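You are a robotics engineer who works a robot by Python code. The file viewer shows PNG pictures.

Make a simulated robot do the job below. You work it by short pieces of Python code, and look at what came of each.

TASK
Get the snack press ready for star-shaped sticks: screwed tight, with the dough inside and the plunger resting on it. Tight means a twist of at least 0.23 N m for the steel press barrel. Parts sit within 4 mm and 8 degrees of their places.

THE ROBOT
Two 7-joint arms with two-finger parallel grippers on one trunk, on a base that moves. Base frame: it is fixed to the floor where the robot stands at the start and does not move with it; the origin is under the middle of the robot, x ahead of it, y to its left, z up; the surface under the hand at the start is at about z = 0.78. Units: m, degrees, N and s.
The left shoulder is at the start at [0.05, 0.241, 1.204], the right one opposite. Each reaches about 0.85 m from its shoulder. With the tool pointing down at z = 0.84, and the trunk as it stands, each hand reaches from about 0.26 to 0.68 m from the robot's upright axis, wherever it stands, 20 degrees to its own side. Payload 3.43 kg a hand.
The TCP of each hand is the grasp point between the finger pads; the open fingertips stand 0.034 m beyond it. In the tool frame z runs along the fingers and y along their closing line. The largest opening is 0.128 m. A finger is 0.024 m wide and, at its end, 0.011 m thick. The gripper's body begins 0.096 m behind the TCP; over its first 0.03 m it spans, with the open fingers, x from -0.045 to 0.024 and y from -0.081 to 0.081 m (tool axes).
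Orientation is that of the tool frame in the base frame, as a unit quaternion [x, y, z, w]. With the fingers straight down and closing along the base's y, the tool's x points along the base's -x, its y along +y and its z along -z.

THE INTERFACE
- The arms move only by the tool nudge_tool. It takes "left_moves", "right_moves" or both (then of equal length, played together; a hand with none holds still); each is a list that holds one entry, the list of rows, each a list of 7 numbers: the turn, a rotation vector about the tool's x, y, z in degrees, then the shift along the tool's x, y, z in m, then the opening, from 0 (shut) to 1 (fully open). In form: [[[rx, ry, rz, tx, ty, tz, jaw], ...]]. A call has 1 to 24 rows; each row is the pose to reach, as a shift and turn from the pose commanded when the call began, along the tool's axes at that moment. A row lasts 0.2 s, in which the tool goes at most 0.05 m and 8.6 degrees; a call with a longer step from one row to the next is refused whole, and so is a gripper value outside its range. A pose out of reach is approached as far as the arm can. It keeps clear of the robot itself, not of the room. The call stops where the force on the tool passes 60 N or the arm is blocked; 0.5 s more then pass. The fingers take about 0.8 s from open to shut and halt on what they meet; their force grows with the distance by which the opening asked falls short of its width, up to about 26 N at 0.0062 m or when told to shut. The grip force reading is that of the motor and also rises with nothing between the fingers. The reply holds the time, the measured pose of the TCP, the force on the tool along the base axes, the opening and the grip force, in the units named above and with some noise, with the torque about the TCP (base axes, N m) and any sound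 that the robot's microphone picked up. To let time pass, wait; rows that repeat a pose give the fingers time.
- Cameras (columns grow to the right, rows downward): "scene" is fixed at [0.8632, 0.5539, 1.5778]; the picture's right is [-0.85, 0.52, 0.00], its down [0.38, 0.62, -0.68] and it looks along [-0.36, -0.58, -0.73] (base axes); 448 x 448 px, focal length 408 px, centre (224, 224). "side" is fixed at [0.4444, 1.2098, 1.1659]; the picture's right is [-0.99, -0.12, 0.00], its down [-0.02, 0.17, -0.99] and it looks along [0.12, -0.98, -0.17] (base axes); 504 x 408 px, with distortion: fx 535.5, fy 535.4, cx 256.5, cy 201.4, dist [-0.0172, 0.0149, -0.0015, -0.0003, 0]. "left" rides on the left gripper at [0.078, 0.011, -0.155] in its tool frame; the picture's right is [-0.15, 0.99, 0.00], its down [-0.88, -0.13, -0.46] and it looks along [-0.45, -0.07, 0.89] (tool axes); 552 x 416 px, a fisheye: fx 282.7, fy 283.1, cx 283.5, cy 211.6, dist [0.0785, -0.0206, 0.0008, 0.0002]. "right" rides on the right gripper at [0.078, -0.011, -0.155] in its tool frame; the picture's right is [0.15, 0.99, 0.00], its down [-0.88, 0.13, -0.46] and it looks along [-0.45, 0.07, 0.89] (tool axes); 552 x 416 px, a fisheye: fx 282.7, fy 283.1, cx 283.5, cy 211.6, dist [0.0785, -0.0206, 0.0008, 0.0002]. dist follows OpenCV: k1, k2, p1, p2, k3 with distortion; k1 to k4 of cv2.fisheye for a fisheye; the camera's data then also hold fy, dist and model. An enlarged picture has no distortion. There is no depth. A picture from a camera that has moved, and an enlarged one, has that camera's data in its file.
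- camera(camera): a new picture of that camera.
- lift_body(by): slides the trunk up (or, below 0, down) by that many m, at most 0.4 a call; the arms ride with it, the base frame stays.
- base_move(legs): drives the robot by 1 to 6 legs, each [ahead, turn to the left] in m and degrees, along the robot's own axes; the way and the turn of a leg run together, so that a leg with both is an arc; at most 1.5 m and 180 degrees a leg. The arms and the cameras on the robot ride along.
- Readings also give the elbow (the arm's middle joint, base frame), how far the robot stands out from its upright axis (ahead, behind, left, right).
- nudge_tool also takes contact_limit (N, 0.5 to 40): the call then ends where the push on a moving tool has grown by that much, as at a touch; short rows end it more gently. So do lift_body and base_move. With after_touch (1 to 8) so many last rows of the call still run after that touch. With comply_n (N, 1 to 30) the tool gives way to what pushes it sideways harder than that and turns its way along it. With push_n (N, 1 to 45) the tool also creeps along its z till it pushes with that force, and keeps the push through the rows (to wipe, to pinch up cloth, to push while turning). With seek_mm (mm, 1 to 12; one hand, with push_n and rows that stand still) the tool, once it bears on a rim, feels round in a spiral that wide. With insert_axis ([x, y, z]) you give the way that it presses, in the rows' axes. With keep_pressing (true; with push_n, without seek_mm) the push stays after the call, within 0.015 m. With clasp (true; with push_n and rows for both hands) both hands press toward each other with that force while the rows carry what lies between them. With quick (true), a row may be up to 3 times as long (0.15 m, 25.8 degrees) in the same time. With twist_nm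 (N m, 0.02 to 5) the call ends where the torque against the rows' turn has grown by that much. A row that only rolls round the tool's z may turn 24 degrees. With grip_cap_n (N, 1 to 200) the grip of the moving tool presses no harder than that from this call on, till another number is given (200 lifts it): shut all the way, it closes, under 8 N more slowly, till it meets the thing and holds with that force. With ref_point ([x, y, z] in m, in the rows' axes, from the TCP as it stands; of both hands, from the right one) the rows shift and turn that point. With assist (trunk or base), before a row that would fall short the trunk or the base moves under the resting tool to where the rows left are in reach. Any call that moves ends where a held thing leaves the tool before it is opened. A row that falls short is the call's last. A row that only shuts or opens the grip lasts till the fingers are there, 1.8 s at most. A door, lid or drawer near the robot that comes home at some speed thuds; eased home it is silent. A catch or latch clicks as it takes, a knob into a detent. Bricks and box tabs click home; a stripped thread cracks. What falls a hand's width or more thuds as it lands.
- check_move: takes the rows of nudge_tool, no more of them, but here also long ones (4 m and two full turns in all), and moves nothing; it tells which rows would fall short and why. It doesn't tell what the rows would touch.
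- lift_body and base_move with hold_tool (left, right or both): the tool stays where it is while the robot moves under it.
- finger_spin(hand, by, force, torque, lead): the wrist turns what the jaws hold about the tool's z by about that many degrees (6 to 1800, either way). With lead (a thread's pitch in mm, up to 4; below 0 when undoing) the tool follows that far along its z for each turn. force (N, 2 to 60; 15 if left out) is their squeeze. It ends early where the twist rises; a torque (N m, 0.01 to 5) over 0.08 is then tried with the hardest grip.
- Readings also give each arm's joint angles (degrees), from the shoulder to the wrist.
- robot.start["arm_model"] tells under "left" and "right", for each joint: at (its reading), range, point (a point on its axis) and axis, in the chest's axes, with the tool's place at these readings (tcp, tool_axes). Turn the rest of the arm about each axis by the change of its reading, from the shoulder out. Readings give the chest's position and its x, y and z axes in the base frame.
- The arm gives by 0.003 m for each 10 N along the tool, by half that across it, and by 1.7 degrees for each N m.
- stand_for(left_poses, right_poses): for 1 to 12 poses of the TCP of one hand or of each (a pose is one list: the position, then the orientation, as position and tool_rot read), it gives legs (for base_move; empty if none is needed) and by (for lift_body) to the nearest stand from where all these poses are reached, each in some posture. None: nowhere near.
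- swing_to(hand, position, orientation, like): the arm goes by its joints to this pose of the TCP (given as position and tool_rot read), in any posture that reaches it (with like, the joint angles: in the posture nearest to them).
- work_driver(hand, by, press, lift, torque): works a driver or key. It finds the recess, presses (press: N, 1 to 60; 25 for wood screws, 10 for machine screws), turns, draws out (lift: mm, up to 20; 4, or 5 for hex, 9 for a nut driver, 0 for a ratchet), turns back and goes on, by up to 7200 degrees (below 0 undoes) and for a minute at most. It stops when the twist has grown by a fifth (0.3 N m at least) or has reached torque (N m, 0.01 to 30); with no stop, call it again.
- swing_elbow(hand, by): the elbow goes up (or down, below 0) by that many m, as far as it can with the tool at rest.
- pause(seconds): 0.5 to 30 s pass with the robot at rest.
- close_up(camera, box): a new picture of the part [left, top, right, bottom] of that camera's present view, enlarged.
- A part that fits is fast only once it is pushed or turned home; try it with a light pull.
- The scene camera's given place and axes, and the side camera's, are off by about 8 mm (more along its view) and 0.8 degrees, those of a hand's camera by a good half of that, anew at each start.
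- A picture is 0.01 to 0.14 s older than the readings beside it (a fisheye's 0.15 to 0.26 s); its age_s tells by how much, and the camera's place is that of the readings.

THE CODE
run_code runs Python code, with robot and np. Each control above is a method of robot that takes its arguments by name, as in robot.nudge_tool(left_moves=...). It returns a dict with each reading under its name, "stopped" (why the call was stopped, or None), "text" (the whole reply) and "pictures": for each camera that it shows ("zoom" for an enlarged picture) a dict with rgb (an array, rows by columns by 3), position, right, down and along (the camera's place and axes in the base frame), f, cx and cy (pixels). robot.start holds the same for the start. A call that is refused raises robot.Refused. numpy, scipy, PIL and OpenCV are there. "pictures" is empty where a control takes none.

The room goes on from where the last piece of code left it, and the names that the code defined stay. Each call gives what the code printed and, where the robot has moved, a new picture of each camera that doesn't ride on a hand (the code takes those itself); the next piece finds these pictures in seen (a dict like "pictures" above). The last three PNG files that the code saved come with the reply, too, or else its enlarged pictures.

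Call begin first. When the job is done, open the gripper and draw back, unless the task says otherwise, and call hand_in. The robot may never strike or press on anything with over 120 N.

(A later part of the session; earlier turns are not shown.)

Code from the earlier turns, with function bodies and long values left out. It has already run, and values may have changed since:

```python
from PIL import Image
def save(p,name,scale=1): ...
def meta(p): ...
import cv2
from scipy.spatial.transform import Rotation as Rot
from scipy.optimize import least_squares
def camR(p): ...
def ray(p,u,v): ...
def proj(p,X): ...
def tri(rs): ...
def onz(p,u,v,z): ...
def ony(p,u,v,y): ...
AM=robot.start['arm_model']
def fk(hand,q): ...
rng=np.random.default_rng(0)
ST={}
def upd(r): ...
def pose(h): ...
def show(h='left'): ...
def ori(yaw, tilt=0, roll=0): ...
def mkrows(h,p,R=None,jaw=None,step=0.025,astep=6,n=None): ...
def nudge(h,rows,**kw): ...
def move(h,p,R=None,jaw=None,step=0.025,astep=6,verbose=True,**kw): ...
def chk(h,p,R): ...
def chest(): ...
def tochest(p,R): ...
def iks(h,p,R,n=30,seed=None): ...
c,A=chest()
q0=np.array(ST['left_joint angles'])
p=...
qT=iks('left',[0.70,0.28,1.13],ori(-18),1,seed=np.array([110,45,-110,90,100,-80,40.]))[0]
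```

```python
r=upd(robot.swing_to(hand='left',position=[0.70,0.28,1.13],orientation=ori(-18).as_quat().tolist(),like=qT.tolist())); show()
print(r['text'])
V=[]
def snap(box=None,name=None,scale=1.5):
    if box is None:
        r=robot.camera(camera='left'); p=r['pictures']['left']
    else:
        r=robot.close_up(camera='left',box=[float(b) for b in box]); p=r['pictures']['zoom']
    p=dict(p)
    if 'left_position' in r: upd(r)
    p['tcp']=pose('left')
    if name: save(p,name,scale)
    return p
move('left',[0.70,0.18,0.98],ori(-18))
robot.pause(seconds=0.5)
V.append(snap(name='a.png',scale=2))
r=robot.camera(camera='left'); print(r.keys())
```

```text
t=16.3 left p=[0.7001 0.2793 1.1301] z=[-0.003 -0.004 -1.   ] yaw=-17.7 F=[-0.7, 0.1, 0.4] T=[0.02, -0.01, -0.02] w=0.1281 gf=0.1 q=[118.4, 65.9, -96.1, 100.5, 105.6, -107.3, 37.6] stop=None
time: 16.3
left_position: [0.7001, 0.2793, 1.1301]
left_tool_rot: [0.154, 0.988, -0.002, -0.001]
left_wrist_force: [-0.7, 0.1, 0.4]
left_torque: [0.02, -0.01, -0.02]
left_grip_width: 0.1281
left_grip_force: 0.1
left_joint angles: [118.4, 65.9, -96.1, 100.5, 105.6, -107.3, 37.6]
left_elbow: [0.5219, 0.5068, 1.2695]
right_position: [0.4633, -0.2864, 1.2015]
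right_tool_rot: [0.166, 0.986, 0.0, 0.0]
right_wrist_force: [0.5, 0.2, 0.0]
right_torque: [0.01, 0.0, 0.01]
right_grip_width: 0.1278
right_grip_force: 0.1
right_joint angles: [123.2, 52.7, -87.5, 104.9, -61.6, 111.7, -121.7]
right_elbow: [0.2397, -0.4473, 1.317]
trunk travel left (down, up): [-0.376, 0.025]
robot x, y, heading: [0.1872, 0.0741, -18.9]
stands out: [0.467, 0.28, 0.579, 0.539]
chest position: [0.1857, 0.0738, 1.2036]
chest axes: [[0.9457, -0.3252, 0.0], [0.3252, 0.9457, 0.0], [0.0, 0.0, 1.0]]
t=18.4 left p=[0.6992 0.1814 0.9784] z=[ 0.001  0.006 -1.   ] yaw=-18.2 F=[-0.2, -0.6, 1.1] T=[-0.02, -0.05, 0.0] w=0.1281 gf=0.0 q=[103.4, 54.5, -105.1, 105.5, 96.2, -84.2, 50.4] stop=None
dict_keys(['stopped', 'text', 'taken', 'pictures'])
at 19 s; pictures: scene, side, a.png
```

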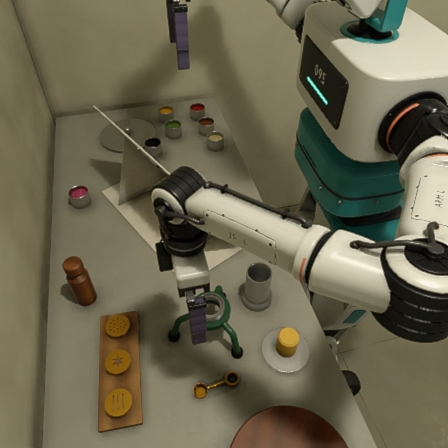

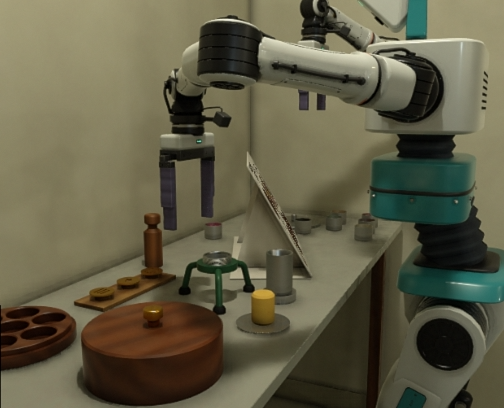

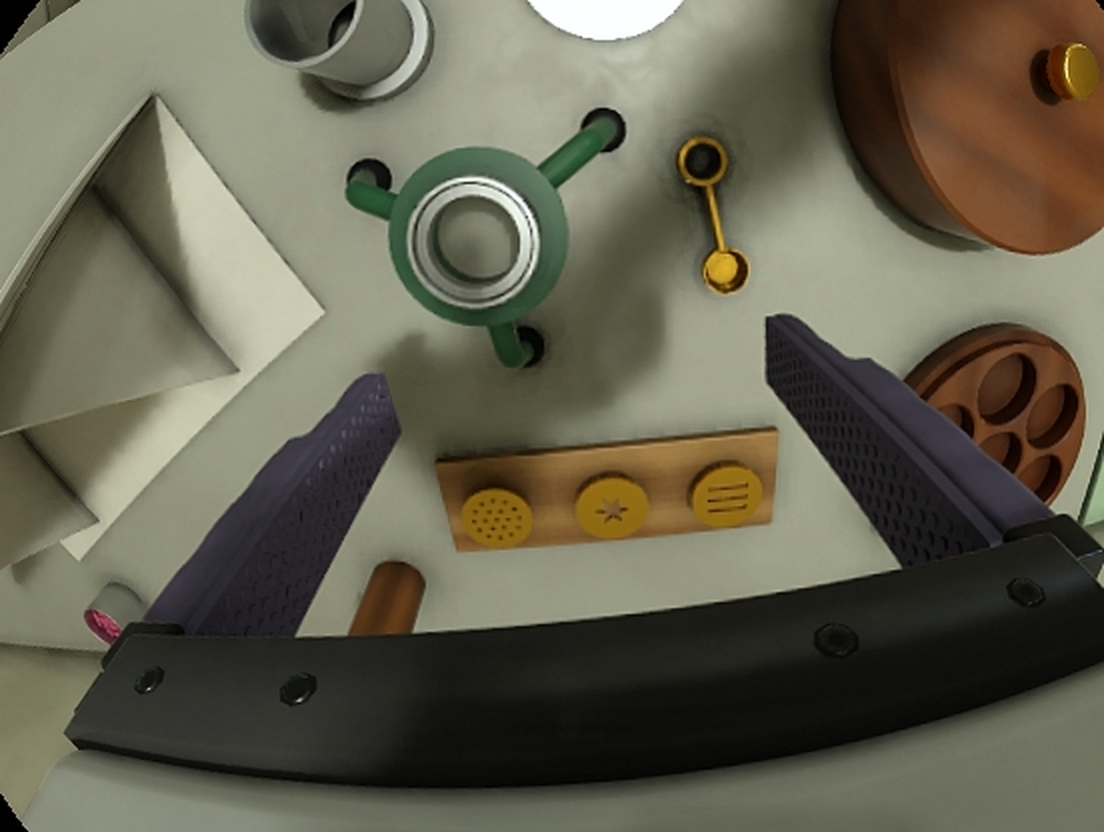

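```python
Lt=dict(V[0])
def camof():
    # full-view camera model at the present pose
    p=robot.camera(camera='left')['pictures']['left']; p=dict(p); return p
def settle(t=0.5): upd(robot.pause(seconds=t))
def zoomat(X,rad,name=None,full=None,scale=1.5):
    if full is None: full=camof()
    uv=proj(full,X)[0]; dist=np.linalg.norm(np.array(X)-full['position'])
    h=max(283*rad/dist,35); w=h*552/416
    b=[max(0,uv[0]-w),max(0,uv[1]-h),min(552,uv[0]+w),min(416,uv[1]+h)]
    z=snap(b,name,scale); full['tcp']=pose('left'); return full,z
RING=np.array([0.653,0.159,0.865])
views=[]
for p,y in [([0.67,0.155,0.93],-18),([0.66,0.14,0.94],-65),([0.65,0.15,0.94],-110),([0.68,0.18,0.95],25)]:
    move('left',p,ori(y),step=0.02); settle(); 
    views.append(zoomat(RING,0.05))
    print(meta({k:v for k,v in views[-1][1].items() if k!='tcp'}))
def grid(ims,name,cols=2,scale=1):
    ims=[np.asarray(i).astype(np.uint8) for i in ims]
    H=max(i.shape[0] for i in ims);W=max(i.shape[1] for i in ims)
    rows=(len(ims)+cols-1)//cols; G=np.zeros((rows*H,cols*W,3),np.uint8)
    for k,i in enumerate(ims): G[k//cols*H:k//cols*H+i.shape[0],k%cols*W:k%cols*W+i.shape[1]]=i
    save({'rgb':G},name,scale)
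grid([v[1]['rgb'] for v in views],'a.png'); grid([v[0]['rgb'] for v in views],'b.png')
```

```text
t=20.0 left p=[0.6706 0.1534 0.931 ] z=[-0.002  0.    -1.   ] yaw=-18.1 F=[0.7, 0.3, -0.6] T=[-0.01, 0.0, -0.02] w=0.1281 gf=0.0 q=[97.7, 51.4, -106.6, 109.9, 91.2, -78.4, 58.4] stop=None
{'position': [0.5995, 0.1895, 1.0866], 'right': [0.4465, 0.8948, -0.0046], 'down': [0.7985, -0.3961, 0.4534], 'along': [0.4039, -0.2062, -0.8913], 'f': 890.8, 'cx': 286.3, 'cy': 468.2, 'age_s': 0.227}
t=22.6 left p=[0.6597 0.1418 0.9412] z=[ 0.003  0.001 -1.   ] yaw=-65.0 F=[0.2, 1.1, 0.1] T=[-0.02, 0.02, 0.01] w=0.1281 gf=0.0 q=[100.1, 49.4, -107.0, 111.5, 92.6, -79.0, 14.8] stop=None
{'position': [0.6367, 0.2165, 1.0954], 'right': [0.9578, 0.2873, 0.0047], 'down': [0.2536, -0.8528, 0.4566], 'along': [0.1352, -0.4361, -0.8896], 'f': 920.7, 'cx': 284.4, 'cy': 494.4, 'age_s': 0.24}
t=25.0 left p=[0.6479 0.1494 0.9402] z=[ 0.004 -0.002 -1.   ] yaw=-110.2 F=[0.9, 0.9, -0.2] T=[0.0, 0.0, 0.02] w=0.1281 gf=0.1 q=[97.8, 51.9, -105.3, 114.7, 90.3, -79.5, -29.2] stop=None
{'position': [0.6858, 0.2194, 1.0961], 'right': [0.8777, -0.4792, 0.0048], 'down': [-0.4287, -0.7806, 0.4549], 'along': [-0.2142, -0.4013, -0.8906], 'f': 942.4, 'cx': 280.2, 'cy': 460.4, 'age_s': 0.22}
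t=30.5 left p=[0.6812 0.1801 0.9485] z=[-0.006 -0.001 -1.   ] yaw=25.2 F=[0.3, -0.3, 0.0] T=[0.02, 0.01, 0.01] w=0.1281 gf=0.0 q=[99.7, 55.5, -106.4, 109.3, 92.9, -80.4, 96.8] stop=None
{'position': [0.607, 0.1591, 1.1053], 'right': [-0.2859, 0.9583, 0.0007], 'down': [0.8558, 0.2549, 0.45], 'along': [0.4311, 0.1293, -0.893], 'f': 929.0, 'cx': 335.1, 'cy': 565.5, 'age_s': 0.245}
at 31 s; pictures: scene, side, a.png, b.png
```

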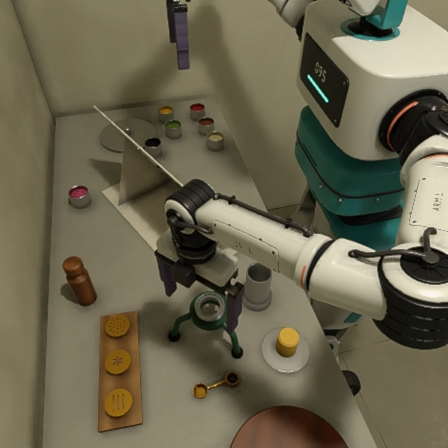

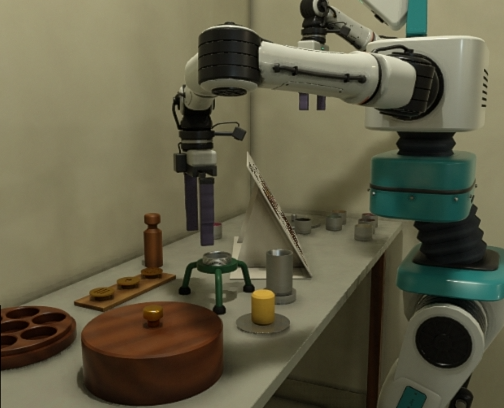

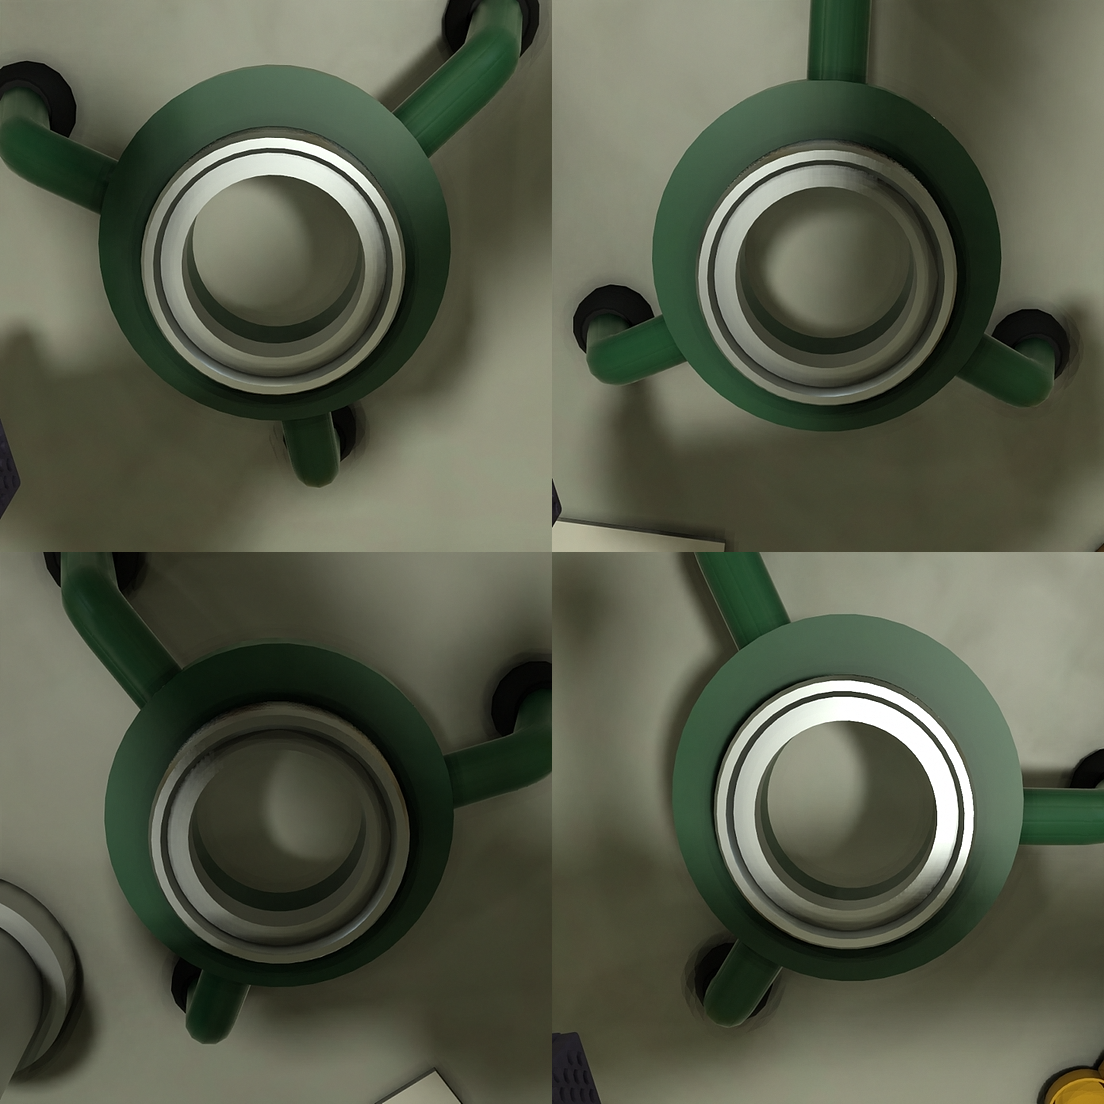

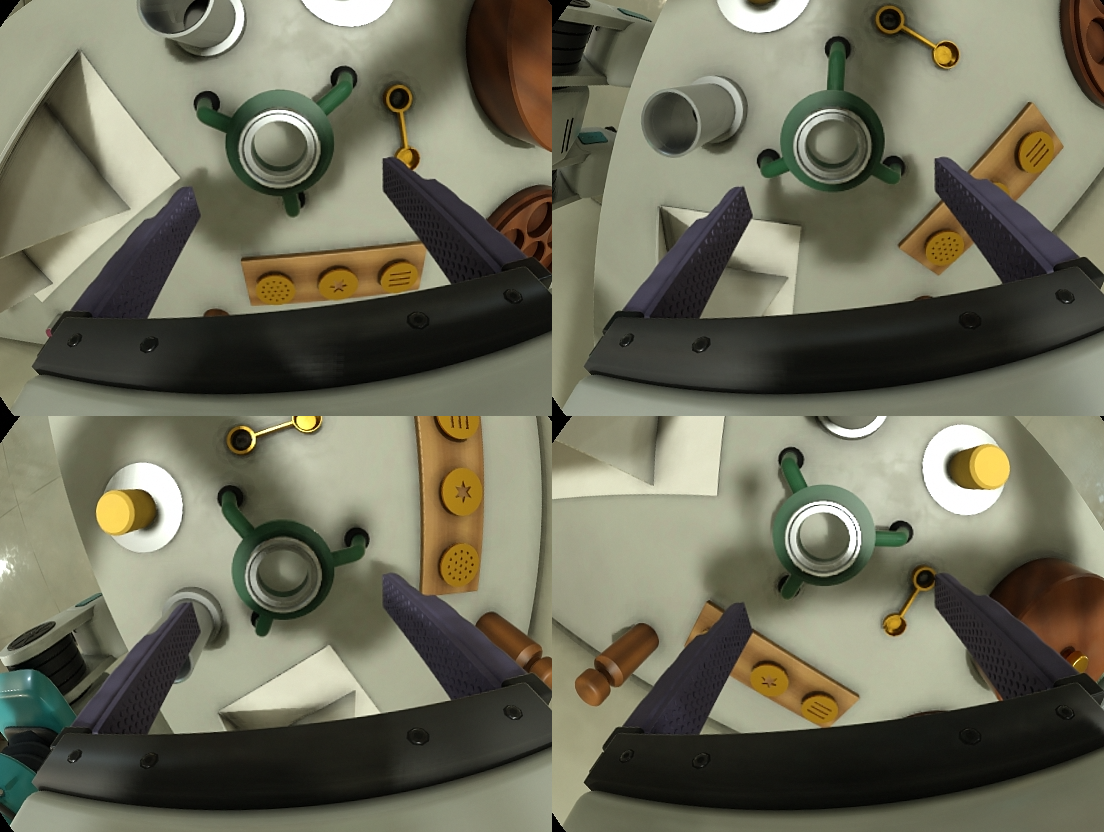

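```python
STAR=np.array([0.854,0.138,0.799])
move('left',[0.76,0.16,0.96],ori(-18))
sviews=[]
for p,y in [([0.845,0.14,0.88],-18),([0.84,0.13,0.89],-75),([0.84,0.14,0.89],-125),([0.84,0.15,0.89],35)]:
    move('left',p,ori(y),step=0.02); settle(); 
    sviews.append(zoomat(STAR,0.04))
grid([v[1]['rgb'] for v in sviews],'a.png'); grid([v[0]['rgb'] for v in sviews],'b.png')
z=robot.close_up(camera='side',box=[85,255,169,323])['pictures']['zoom']; save(z,'c.png',2); zside_star=z
```

```text
t=33.2 left p=[0.7589 0.1615 0.9622] z=[ 0.004  0.001 -1.   ] yaw=-17.9 F=[-0.5, -0.2, 0.4] T=[0.0, 0.01, 0.02] w=0.1281 gf=0.1 q=[98.3, 46.2, -103.7, 89.0, 95.7, -82.3, 42.7] stop=None
t=35.1 left p=[0.845  0.1401 0.8791] z=[-0.004  0.001 -1.   ] yaw=-17.9 F=[-0.1, 0.3, 0.4] T=[-0.01, 0.0, -0.01] w=0.1281 gf=0.1 q=[86.3, 30.2, -102.5, 55.0, 95.8, -76.5, 25.5] stop=None
t=37.9 left p=[0.8409 0.1288 0.8895] z=[-0.003 -0.    -1.   ] yaw=-75.1 F=[0.5, 1.0, -0.2] T=[-0.01, -0.04, 0.02] w=0.1281 gf=0.0 q=[87.6, 29.5, -102.5, 56.1, 96.1, -77.6, -29.9] stop=None
t=40.4 left p=[0.8392 0.1395 0.8908] z=[-0.002 -0.001 -1.   ] yaw=-125.0 F=[0.8, 0.4, 0.2] T=[0.03, 0.02, -0.03] w=0.1281 gf=0.0 q=[86.9, 31.6, -100.6, 57.9, 94.5, -78.3, -79.9] stop=None
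t=47.1 left p=[0.8408 0.151  0.8895] z=[ 0.001 -0.004 -1.   ] yaw=34.7 F=[0.3, 0.5, 0.4] T=[-0.03, 0.0, 0.03] w=0.1281 gf=0.1 q=[89.1, 32.8, -105.2, 59.1, 97.6, -76.0, 79.2] stop=None
at 48 s; pictures: scene, side, a.png, b.png, c.png
```

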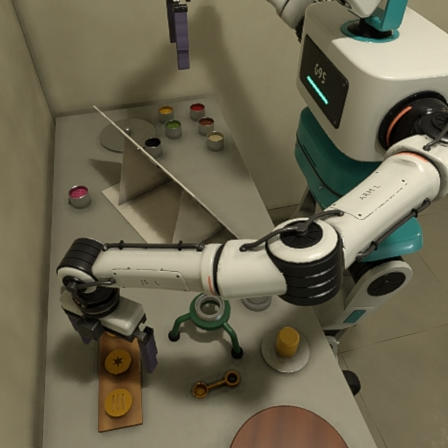

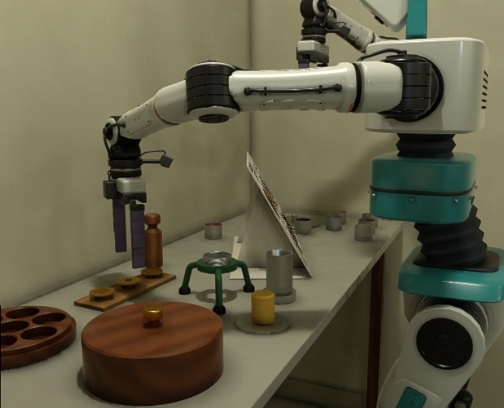

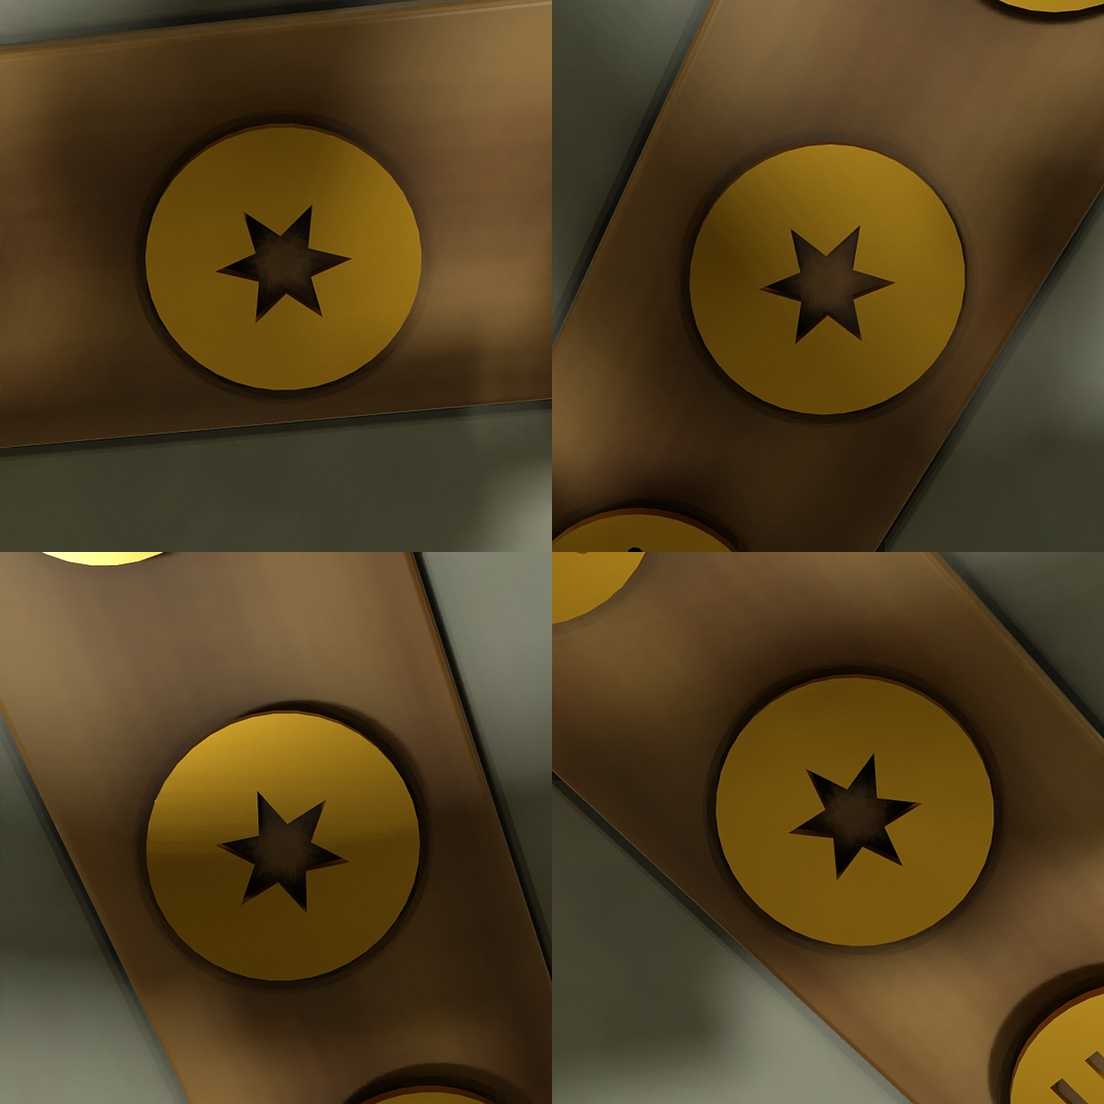

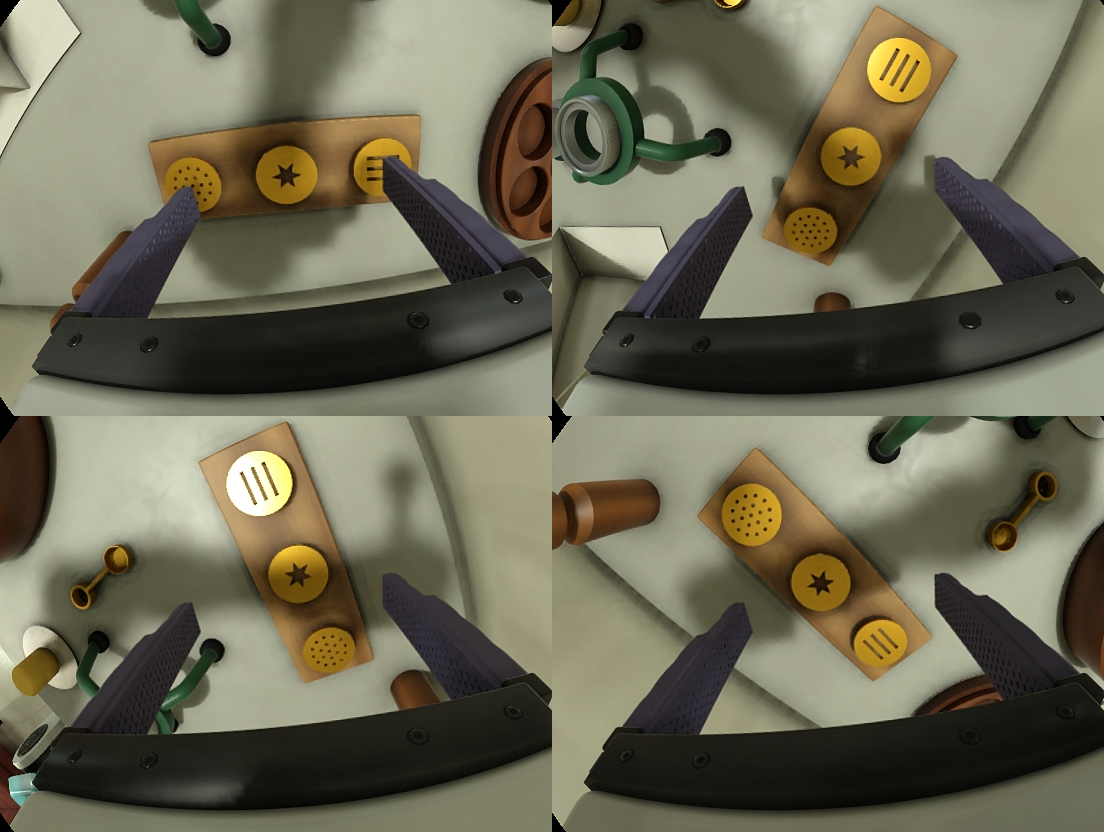

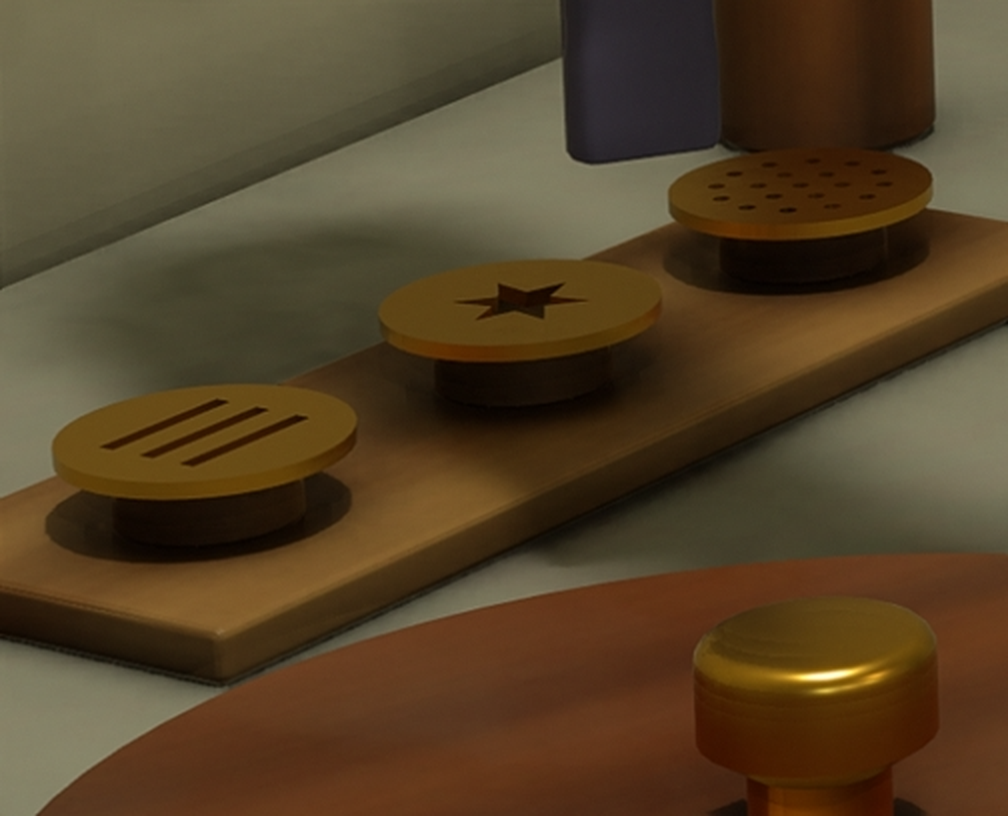

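```python
from scipy.ndimage import map_coordinates, gaussian_filter
from PIL import ImageDraw
CAL=np.zeros(6)
def cal(p,c=None):
    if c is None: c=CAL
    R=camR(p); q=dict(p)
    q['position']=np.array(p['position'])+R@c[:3]
    R2=R@Rot.from_rotvec(c[3:]).as_matrix()
    q['right'],q['down'],q['along']=R2.T
    return q
def circ(c,r,n=72):
    a=np.linspace(0,2*np.pi,n,endpoint=False); return np.array(c)+r*np.c_[np.cos(a),np.sin(a),0*a]
def rays(p,uv):
    uv=np.asarray(uv,float); fx=p['f']; fy=p.get('fy',fx)
    K=np.array([[fx,0,p['cx']],[0,fy,p['cy']],[0,0,1.]])
    if p.get('model')=='fisheye': x=cv2.fisheye.undistortPoints(uv[None],K,np.array(p['dist'],float))[0]
    elif p.get('dist') is not None: x=cv2.undistortPoints(uv[:,None],K,np.array(p['dist'],float))[:,0]
    else: x=np.c_[(uv[:,0]-p['cx'])/fx,(uv[:,1]-p['cy'])/fy]
    d=np.c_[x,np.ones(len(x))]@camR(p).T
    return np.array(p['position'],float),d
def back(p,uv,z):
    o,d=rays(p,uv); return o+d*((z-o[2])/d[:,2])[:,None]
def edges(img,uv,k,sign,thr=0):
    # uv closed curve; search along the outward normal; sign=-1: bright inside
    t=np.roll(uv,-1,0)-np.roll(uv,1,0); n=np.c_[t[:,1],-t[:,0]]; n/=np.linalg.norm(n,axis=1)[:,None]
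    if np.mean(np.sum(n*(uv-uv.mean(0)),1))<0: n=-n
    s=np.arange(-k,k+.01,.25); out=[]
    g=gaussian_filter(img.astype(float),0.8)
    for p,nn in zip(uv,n):
        P=p+s[:,None]*nn
        if P.min()<1 or P[:,0].max()>img.shape[1]-2 or P[:,1].max()>img.shape[0]-2: continue
        v=map_coordinates(g,[P[:,1],P[:,0]],order=1); d=np.gradient(gaussian_filter(v,2))*4
        d=np.abs(d) if sign==0 else d*sign
        i=np.argmax(d)
        if d[i]>thr and 0<i<len(s)-1: out.append(P[i]+0.5)
    return np.array(out)
def pxc(cx,cy,r,n=72):
    a=np.linspace(0,2*np.pi,n,endpoint=False); return np.c_[cx+r*np.cos(a),cy+r*np.sin(a)]
def refine(img,uv,k,sign,thr=1):
    e=edges(img,uv,k,sign,thr)
    for kk in (max(3,k/2),2.5):
        # robust ellipse
        best=None
        for _ in range(150):
            el=cv2.fitEllipse(e[rng.choice(len(e),8,replace=False)].astype(np.float32))
            (cx,cy),(a,b),an=el; an=np.radians(an)
            if not(a>5 and b>5): continue
            d=(e-[cx,cy])@np.array([[np.cos(an),-np.sin(an)],[np.sin(an),np.cos(an)]])
            res=(np.sqrt((d[:,0]*2/a)**2+(d[:,1]*2/b)**2)-1)*(a+b)/4
            sc=(np.abs(res)<0.8)
            if best is None or sc.sum()>best.sum(): best=sc
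        (cx,cy),(a,b),an=cv2.fitEllipse(e[best].astype(np.float32)); an=np.radians(an)
        t=np.linspace(0,2*np.pi,72,endpoint=False)
        uv=np.c_[a/2*np.cos(t),b/2*np.sin(t)]@np.array([[np.cos(an),np.sin(an)],[-np.sin(an),np.cos(an)]])+[cx-.5,cy-.5]
        e=edges(img,uv,kk,sign,thr)
    return e
def drawpts(rgb,lists):
    im=Image.fromarray(np.asarray(rgb).astype(np.uint8)); d=ImageDraw.Draw(im)
    for L,col in zip(lists,['red','cyan','blue','magenta','white','lime']):
        for u,v in L: d.ellipse([u-1.5,v-1.5,u+.5,v+.5],fill=col)
    return np.array(im)
OBS=[]; ims=[]
for (f,z),(cx,cy,r) in zip(sviews,[(283.5,258,135),(275,279,136),(283,294,135),(303,259,137)]):
    g=np.asarray(z['rgb'])[:,:,1]
    e=refine(g,pxc(cx,cy,r),8,-1); OBS.append(('star',z,e)); ims.append(drawpts(z['rgb'],[e]))
grid(ims,'a.png'); ims=[]
for (f,z),(cx,cy,r) in zip(views,[(272,265,119),(274,277,119),(279,285,119),(292,260,119)]):
    g=np.asarray(z['rgb']).astype(float).mean(2)
    e=refine(g,pxc(cx,cy,r),5,1); OBS.append(('rimin',z,e))
    ims.append(drawpts(z['rgb'],[e]))
grid(ims,'b.png')
```

```text
at 48 s; pictures: a.png, b.png
```

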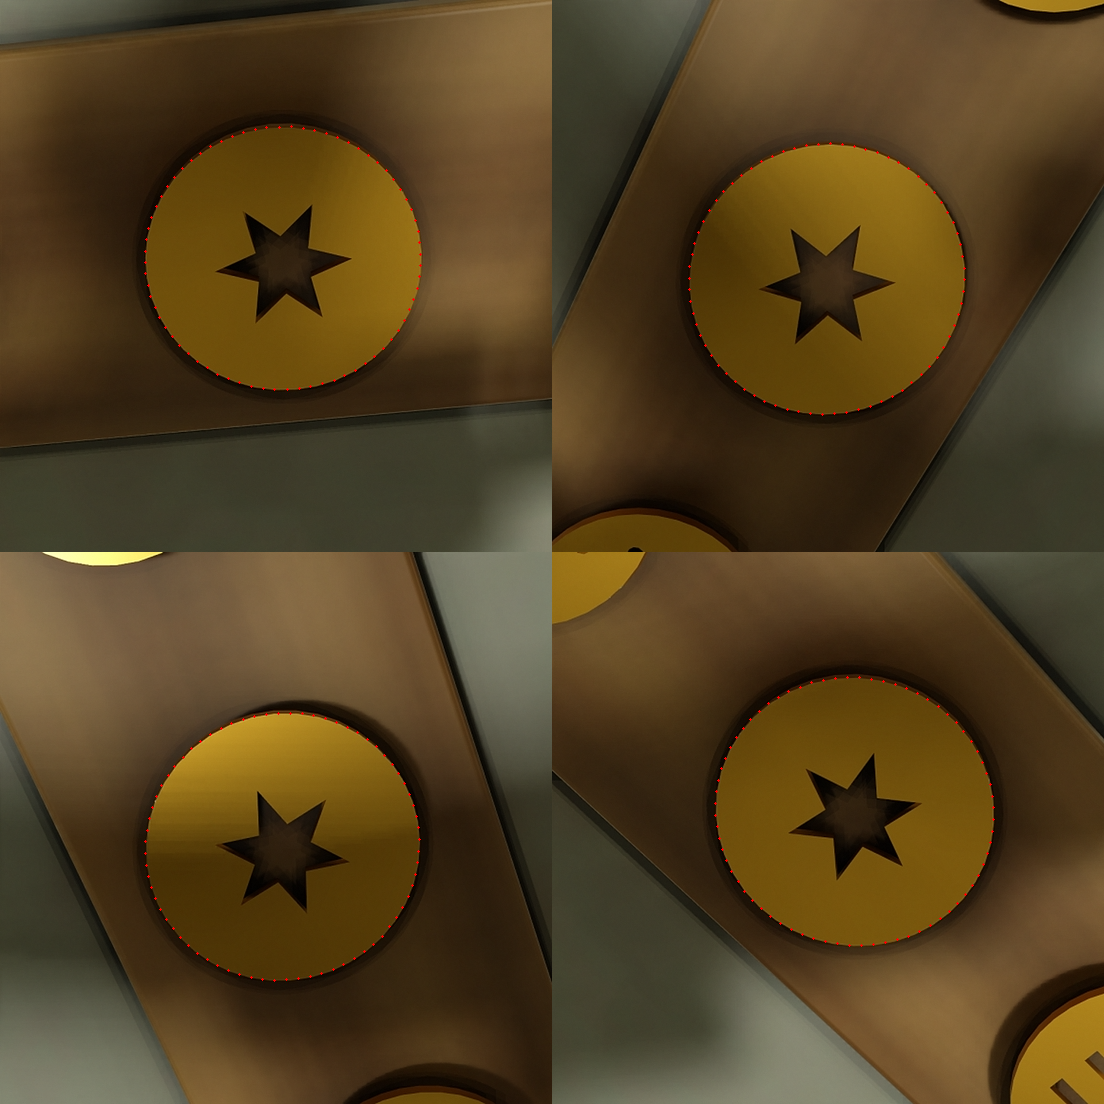

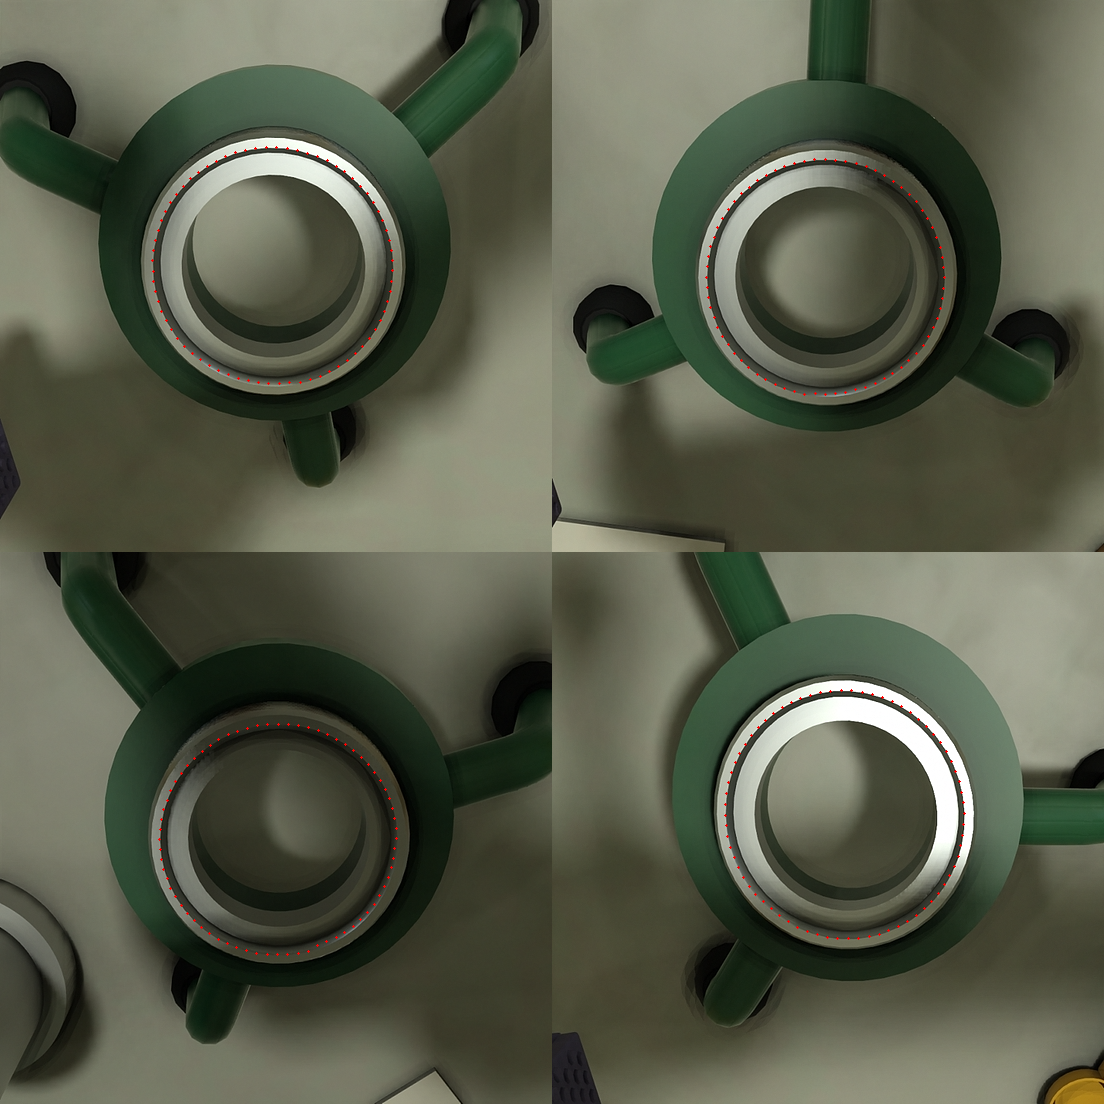

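```python
C={'star':np.r_[STAR,0.024],'rimin':np.r_[RING,0.026]}
def solve(OBS,C,fixcal=False,PTS=[],verbose=True):
    global CAL
    names=sorted({o[0] for o in OBS})
    x0=np.r_[CAL,np.concatenate([C[n] for n in names]),np.zeros(6*len({id(o[1]['tcp']) for o in OBS}))]
    vid={}
    for o in OBS: vid.setdefault(id(o[1]['tcp']),len(vid))
    nb=6+4*len(names)
    def f(x,parts=False):
        c=CAL if fixcal else x[:6]; res=[]
        for n,p,e in OBS:
            k=6+4*names.index(n); cc=x[k:k+4]; j=nb+6*vid[id(p['tcp'])]
            X=back(cal(p,c+x[j:j+6]),e,cc[2]); dist=np.linalg.norm(cc[:3]-p['position'])
            res.append((np.linalg.norm(X[:,:2]-cc[:2],axis=1)-cc[3])*p['f']/dist/1.5)
        if parts: return res
        return np.concatenate(res+[x[:3]/0.004,x[3:6]/0.008,(x[nb:].reshape(-1,6)/np.array([.0003]*3+[.001]*3)).ravel()])
    s=least_squares(f,x0,loss='soft_l1',x_scale=0.001)
    cov=np.linalg.inv(s.jac.T@s.jac); sd=np.sqrt(np.diag(cov))
    if not fixcal: CAL=s.x[:6].copy()
    if verbose: print('cal',CAL[:3]*1000,np.degrees(CAL[3:]),'sd',sd[:3]*1000)
    for i,n in enumerate(names):
        C[n]=s.x[6+4*i:10+4*i].copy()
        if verbose: print(n,C[n],'sd mm',(sd[6+4*i:10+4*i]*1000).round(2))
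    if verbose: print('rms',[round(float(np.sqrt(np.mean(r**2)))*1.5,2) for r in f(s.x,True)],'view shift mm',np.abs(s.x[nb:].reshape(-1,6)[:,:3]).max()*1000)
solve(OBS,C)
```

```text
cal [-2.6098  0.0822  5.6142] [ 0.1542 -0.2946  0.1427] sd [1.1726 3.0637 6.196 ]
rimin [0.6489 0.1574 0.8637 0.0293] sd mm [0.31 0.5  8.32 0.79]
star [0.8502 0.1372 0.8005 0.0264] sd mm [0.37 0.31 7.44 0.51]
rms [0.28, 0.21, 0.18, 0.27, 0.71, 0.56, 0.75, 0.34] view shift mm 1.0065914143611299
at 48 s; pictures: none, as the robot has not moved
```

```python
C['slots']=np.r_[0.8785,0.2130,0.8,0.0264]; C['holes']=np.r_[0.822,0.0615,0.8,0.0264]
def yel(rgb):
    a=np.asarray(rgb).astype(float); return (a[:,:,0]+a[:,:,1])/2-a[:,:,2]*1.3
fulls=[V[0]]+[v[0] for v in views]+[v[0] for v in sviews]
sel={0:['star','slots','holes'],1:['star','slots','holes'],2:['slots','holes'],3:['star','holes'],4:['star','slots'],5:['star'],6:['star','slots','holes'],7:['star','slots','holes'],8:['star','slots','holes']}
OBS2=[]; ims=[]
for i,p in enumerate(fulls):
    L=[]
    for n in sel[i]:
        uv=proj(cal(p),circ(C[n][:3],C[n][3],48))-0.5
        e=edges(yel(p['rgb']),uv,4,-1,2)
        # keep the far half, where the top face makes the outline
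        X=back(cal(p),e,C[n][2]); d=C[n][:2]-np.array(p['position'])[:2]; d/=np.linalg.norm(d)
        e=e[(X[:,:2]-C[n][:2])@d>-0.008]
        OBS2.append((n,p,e)); L.append(e)
    ims.append(drawpts(p['rgb'],L))
grid(ims,'a.png',3)
for v in views+sviews: v[0]['tcp']=v[1]['tcp']
solve(OBS+OBS2,C)
```

```text
cal [-2.8315 -8.0909 29.9771] [ 0.4047 -0.258   0.2616] sd [ 0.4658 10.0527 19.6347]
holes [0.821  0.0624 0.7854 0.025 ] sd mm [ 0.38  0.46 21.97  0.21]
rimin [0.6492 0.158  0.8508 0.0277] sd mm [ 0.29  0.33 22.29  0.2 ]
slots [0.878  0.2125 0.7848 0.0252] sd mm [ 0.61  0.43 21.95  0.21]
star [0.8497 0.1374 0.7848 0.0253] sd mm [ 0.29  0.27 21.94  0.1 ]
rms [0.27, 0.19, 0.14, 0.26, 0.64, 0.53, 0.66, 0.29, 0.26, 0.24, 0.37, 0.36, 0.47, 0.35, 2.58, 0.47, 0.54, 3.07, 0.33, 0.45, 0.24, 0.23, 0.3, 0.17, 0.28, 1.47, 0.18, 0.22, 0.37, 0.3] view shift mm 1.580888319024885
at 48 s; pictures: a.png
```

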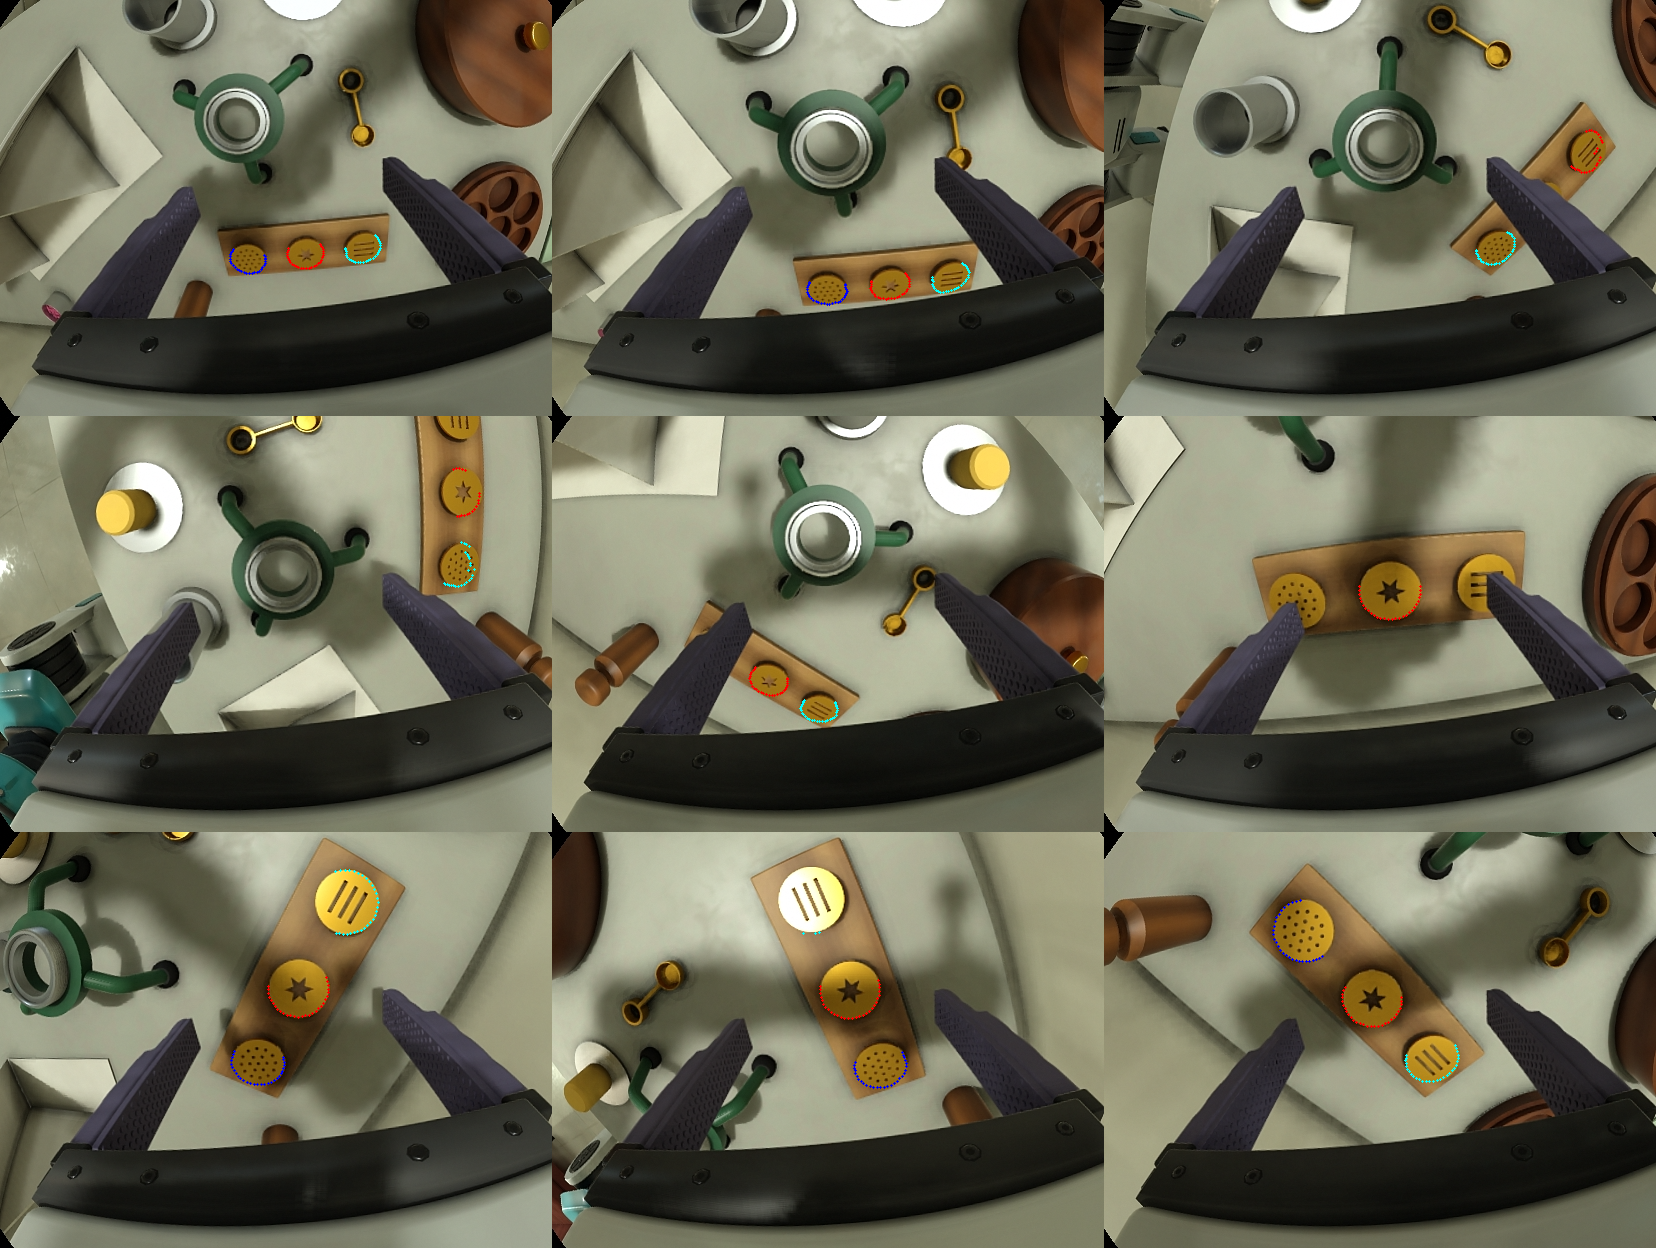

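```python
def solve(OBS,C,fixcal=False,verbose=True):
    global CAL
    names=sorted({o[0] for o in OBS}); vid={}
    for o in OBS: vid.setdefault(id(o[1]['tcp']),len(vid))
    x0=np.r_[CAL,np.concatenate([C[n] for n in names]),np.zeros(6*len(vid))]
    nb=6+4*len(names)
    loc=[]
    for n,p,e in OBS:
        o,d=rays(p,e); R=camR(p); loc.append((o,R,d@R))
    def rob(r): return np.sign(r)*np.sqrt(2*(np.sqrt(1+r*r)-1))
    def f(x,parts=False):
        c=CAL if fixcal else x[:6]; res=[]
        for (n,p,e),(o,R,dl) in zip(OBS,loc):
            k=6+4*names.index(n); cc=x[k:k+4]; j=nb+6*vid[id(p['tcp'])]; c2=c+x[j:j+6]
            o2=o+R@c2[:3]; d=dl@(R@Rot.from_rotvec(c2[3:]).as_matrix()).T
            X=o2+d*((cc[2]-o2[2])/d[:,2])[:,None]; dist=np.linalg.norm(cc[:3]-o2)
            res.append((np.linalg.norm(X[:,:2]-cc[:2],axis=1)-cc[3])*p['f']/dist/1.0)
        if parts: return res
        return np.concatenate([rob(r) for r in res]+[x[:3]/np.array([.004,.004,.008]),x[3:6]/0.008,(x[nb:].reshape(-1,6)/np.array([.0003]*3+[.001]*3)).ravel()])
    s=least_squares(f,x0,x_scale=0.001)
    cov=np.linalg.inv(s.jac.T@s.jac); sd=np.sqrt(np.diag(cov))
    if not fixcal: CAL=s.x[:6].copy()
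    if verbose: print('cal',CAL[:3]*1000,np.degrees(CAL[3:]),'sd',sd[:3]*1000)
    for i,n in enumerate(names):
        C[n]=s.x[6+4*i:10+4*i].copy()
        if verbose: print(n,C[n],'sd mm',(sd[6+4*i:10+4*i]*1000).round(2))
    if verbose: print('rms',[round(float(np.sqrt(np.mean(r**2))),2) for r in f(s.x,True)],'view shift mm',np.abs(s.x[nb:].reshape(-1,6)[:,:3]).max()*1000)
OBS2=[o for k,o in enumerate(OBS2) if k not in (6,9,17) and len(o[2])>8]
solve(OBS+OBS2,C)
tviews=[]
for p,R in [([0.82,0.15,0.89],ori(-18,25)),([0.83,0.17,0.89],ori(-18,5,-25)),([0.81,0.13,0.90],ori(-18,5,20))]:
    print(R.apply([0,0,1])); chk('left',p,R)
```

```text
cal [-2.3333  3.4087  7.1815] [ 0.3099 -0.3231  0.158 ] sd [0.3289 2.8371 5.5499]
holes [0.8212 0.0624 0.8114 0.025 ] sd mm [0.29 0.34 6.25 0.14]
rimin [0.6492 0.1578 0.8771 0.0276] sd mm [0.22 0.24 6.33 0.15]
slots [0.8782 0.2126 0.8107 0.0251] sd mm [0.43 0.34 6.26 0.14]
star [0.8498 0.1374 0.8108 0.0253] sd mm [0.23 0.23 6.23 0.07]
rms [0.31, 0.2, 0.16, 0.32, 0.71, 0.61, 0.77, 0.32, 0.23, 0.21, 0.36, 0.36, 0.47, 0.35, 0.36, 0.52, 0.34, 0.45, 0.28, 0.26, 0.36, 0.18, 0.31, 0.18, 0.24, 0.37, 0.34] view shift mm 0.8882466995145317
[ 0.4019 -0.1306 -0.9063]
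every row is in reach
[-0.0555 -0.4263 -0.9029]
every row is in reach
[ 0.1836  0.3    -0.9361]
every row is in reach
at 48 s; pictures: scene, side
```

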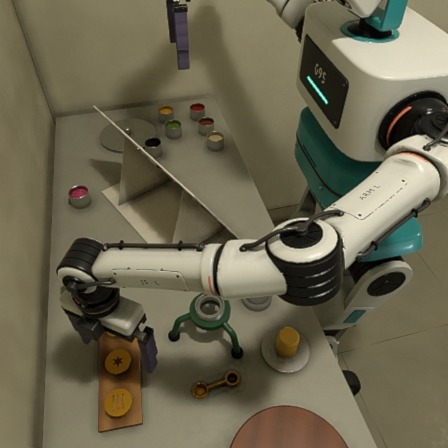

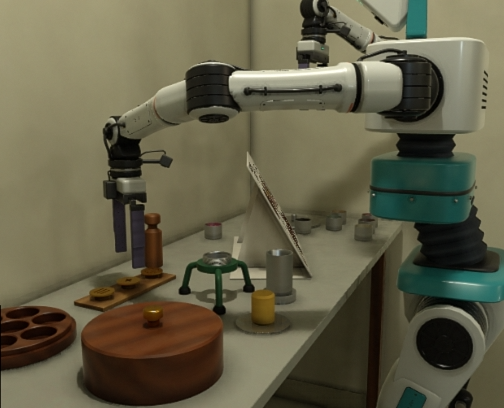

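```python
ims=[];OBS3=[]
for p,R in [([0.82,0.15,0.90],ori(-18,25)),([0.83,0.17,0.90],ori(-18,5,-25)),([0.81,0.13,0.91],ori(-18,5,20))]:
    move('left',p,R,step=0.02); settle()
    f,z=zoomat(C['star'][:3],0.04); tviews.append((f,z))
    uv=proj(cal(z),circ(C['star'][:3],C['star'][3]))-.5
    e=refine(yel(z['rgb']),uv,16,-1,1)
    X=back(cal(z),e,C['star'][2]); d=C['star'][:2]-np.array(z['position'])[:2]; d/=np.linalg.norm(d)
    e=e[(X[:,:2]-C['star'][:2])@d>-0.004]
    OBS3.append(('star',z,e)); ims.append(drawpts(z['rgb'],[e,uv]))
grid(ims,'a.png')
move('left',[0.84,0.14,0.90],ori(-18))
solve(OBS+OBS2+OBS3,C)
```

```text
t=50.0 left p=[0.819  0.1489 0.9009] z=[ 0.4   -0.133 -0.907] yaw=-18.1 F=[0.0, 0.5, -0.2] T=[-0.02, 0.0, -0.02] w=0.1281 gf=0.1 q=[92.7, 50.1, -110.8, 96.3, 67.9, -55.5, 56.8] stop=None
t=52.1 left p=[0.83   0.1705 0.8987] z=[-0.053 -0.426 -0.903] yaw=-17.8 F=[0.5, 0.1, 0.2] T=[-0.01, 0.01, -0.02] w=0.1281 gf=0.2 q=[83.0, 48.2, -96.9, 63.5, 115.8, -66.8, 7.7] stop=None
t=54.7 left p=[0.8099 0.1307 0.9121] z=[ 0.191  0.299 -0.935] yaw=-18.4 F=[-0.8, -0.2, 0.3] T=[0.02, 0.01, -0.04] w=0.1281 gf=0.1 q=[98.9, 24.9, -119.2, 74.0, 87.6, -79.8, 50.8] stop=None
t=56.5 left p=[0.8399 0.1382 0.8974] z=[-0.008 -0.001 -1.   ] yaw=-17.9 F=[-0.2, -0.6, 0.6] T=[-0.01, -0.01, -0.03] w=0.1281 gf=0.0 q=[91.6, 30.5, -108.6, 57.4, 101.4, -76.2, 26.3] stop=None
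cal [-2.0947  0.8365 12.8587] [ 0.353  -0.365   0.2776] sd [0.3192 0.5382 0.7351]
holes [0.821  0.0622 0.8052 0.025 ] sd mm [0.28 0.33 0.76 0.14]
rimin [0.6493 0.1579 0.8713 0.0275] sd mm [0.22 0.24 1.23 0.14]
slots [0.8783 0.2121 0.8045 0.0251] sd mm [0.41 0.31 0.85 0.14]
star [0.8498 0.137  0.8046 0.0252] sd mm [0.21 0.2  0.65 0.07]
rms [0.3, 0.21, 0.16, 0.32, 0.71, 0.61, 0.77, 0.32, 0.21, 0.22, 0.36, 0.35, 0.47, 0.35, 0.35, 0.51, 0.33, 0.46, 0.28, 0.26, 0.36, 0.19, 0.31, 0.18, 0.24, 0.35, 0.35, 0.51, 0.21, 0.43] view shift mm 0.8754331988008989
at 56 s; pictures: scene, side, a.png
```

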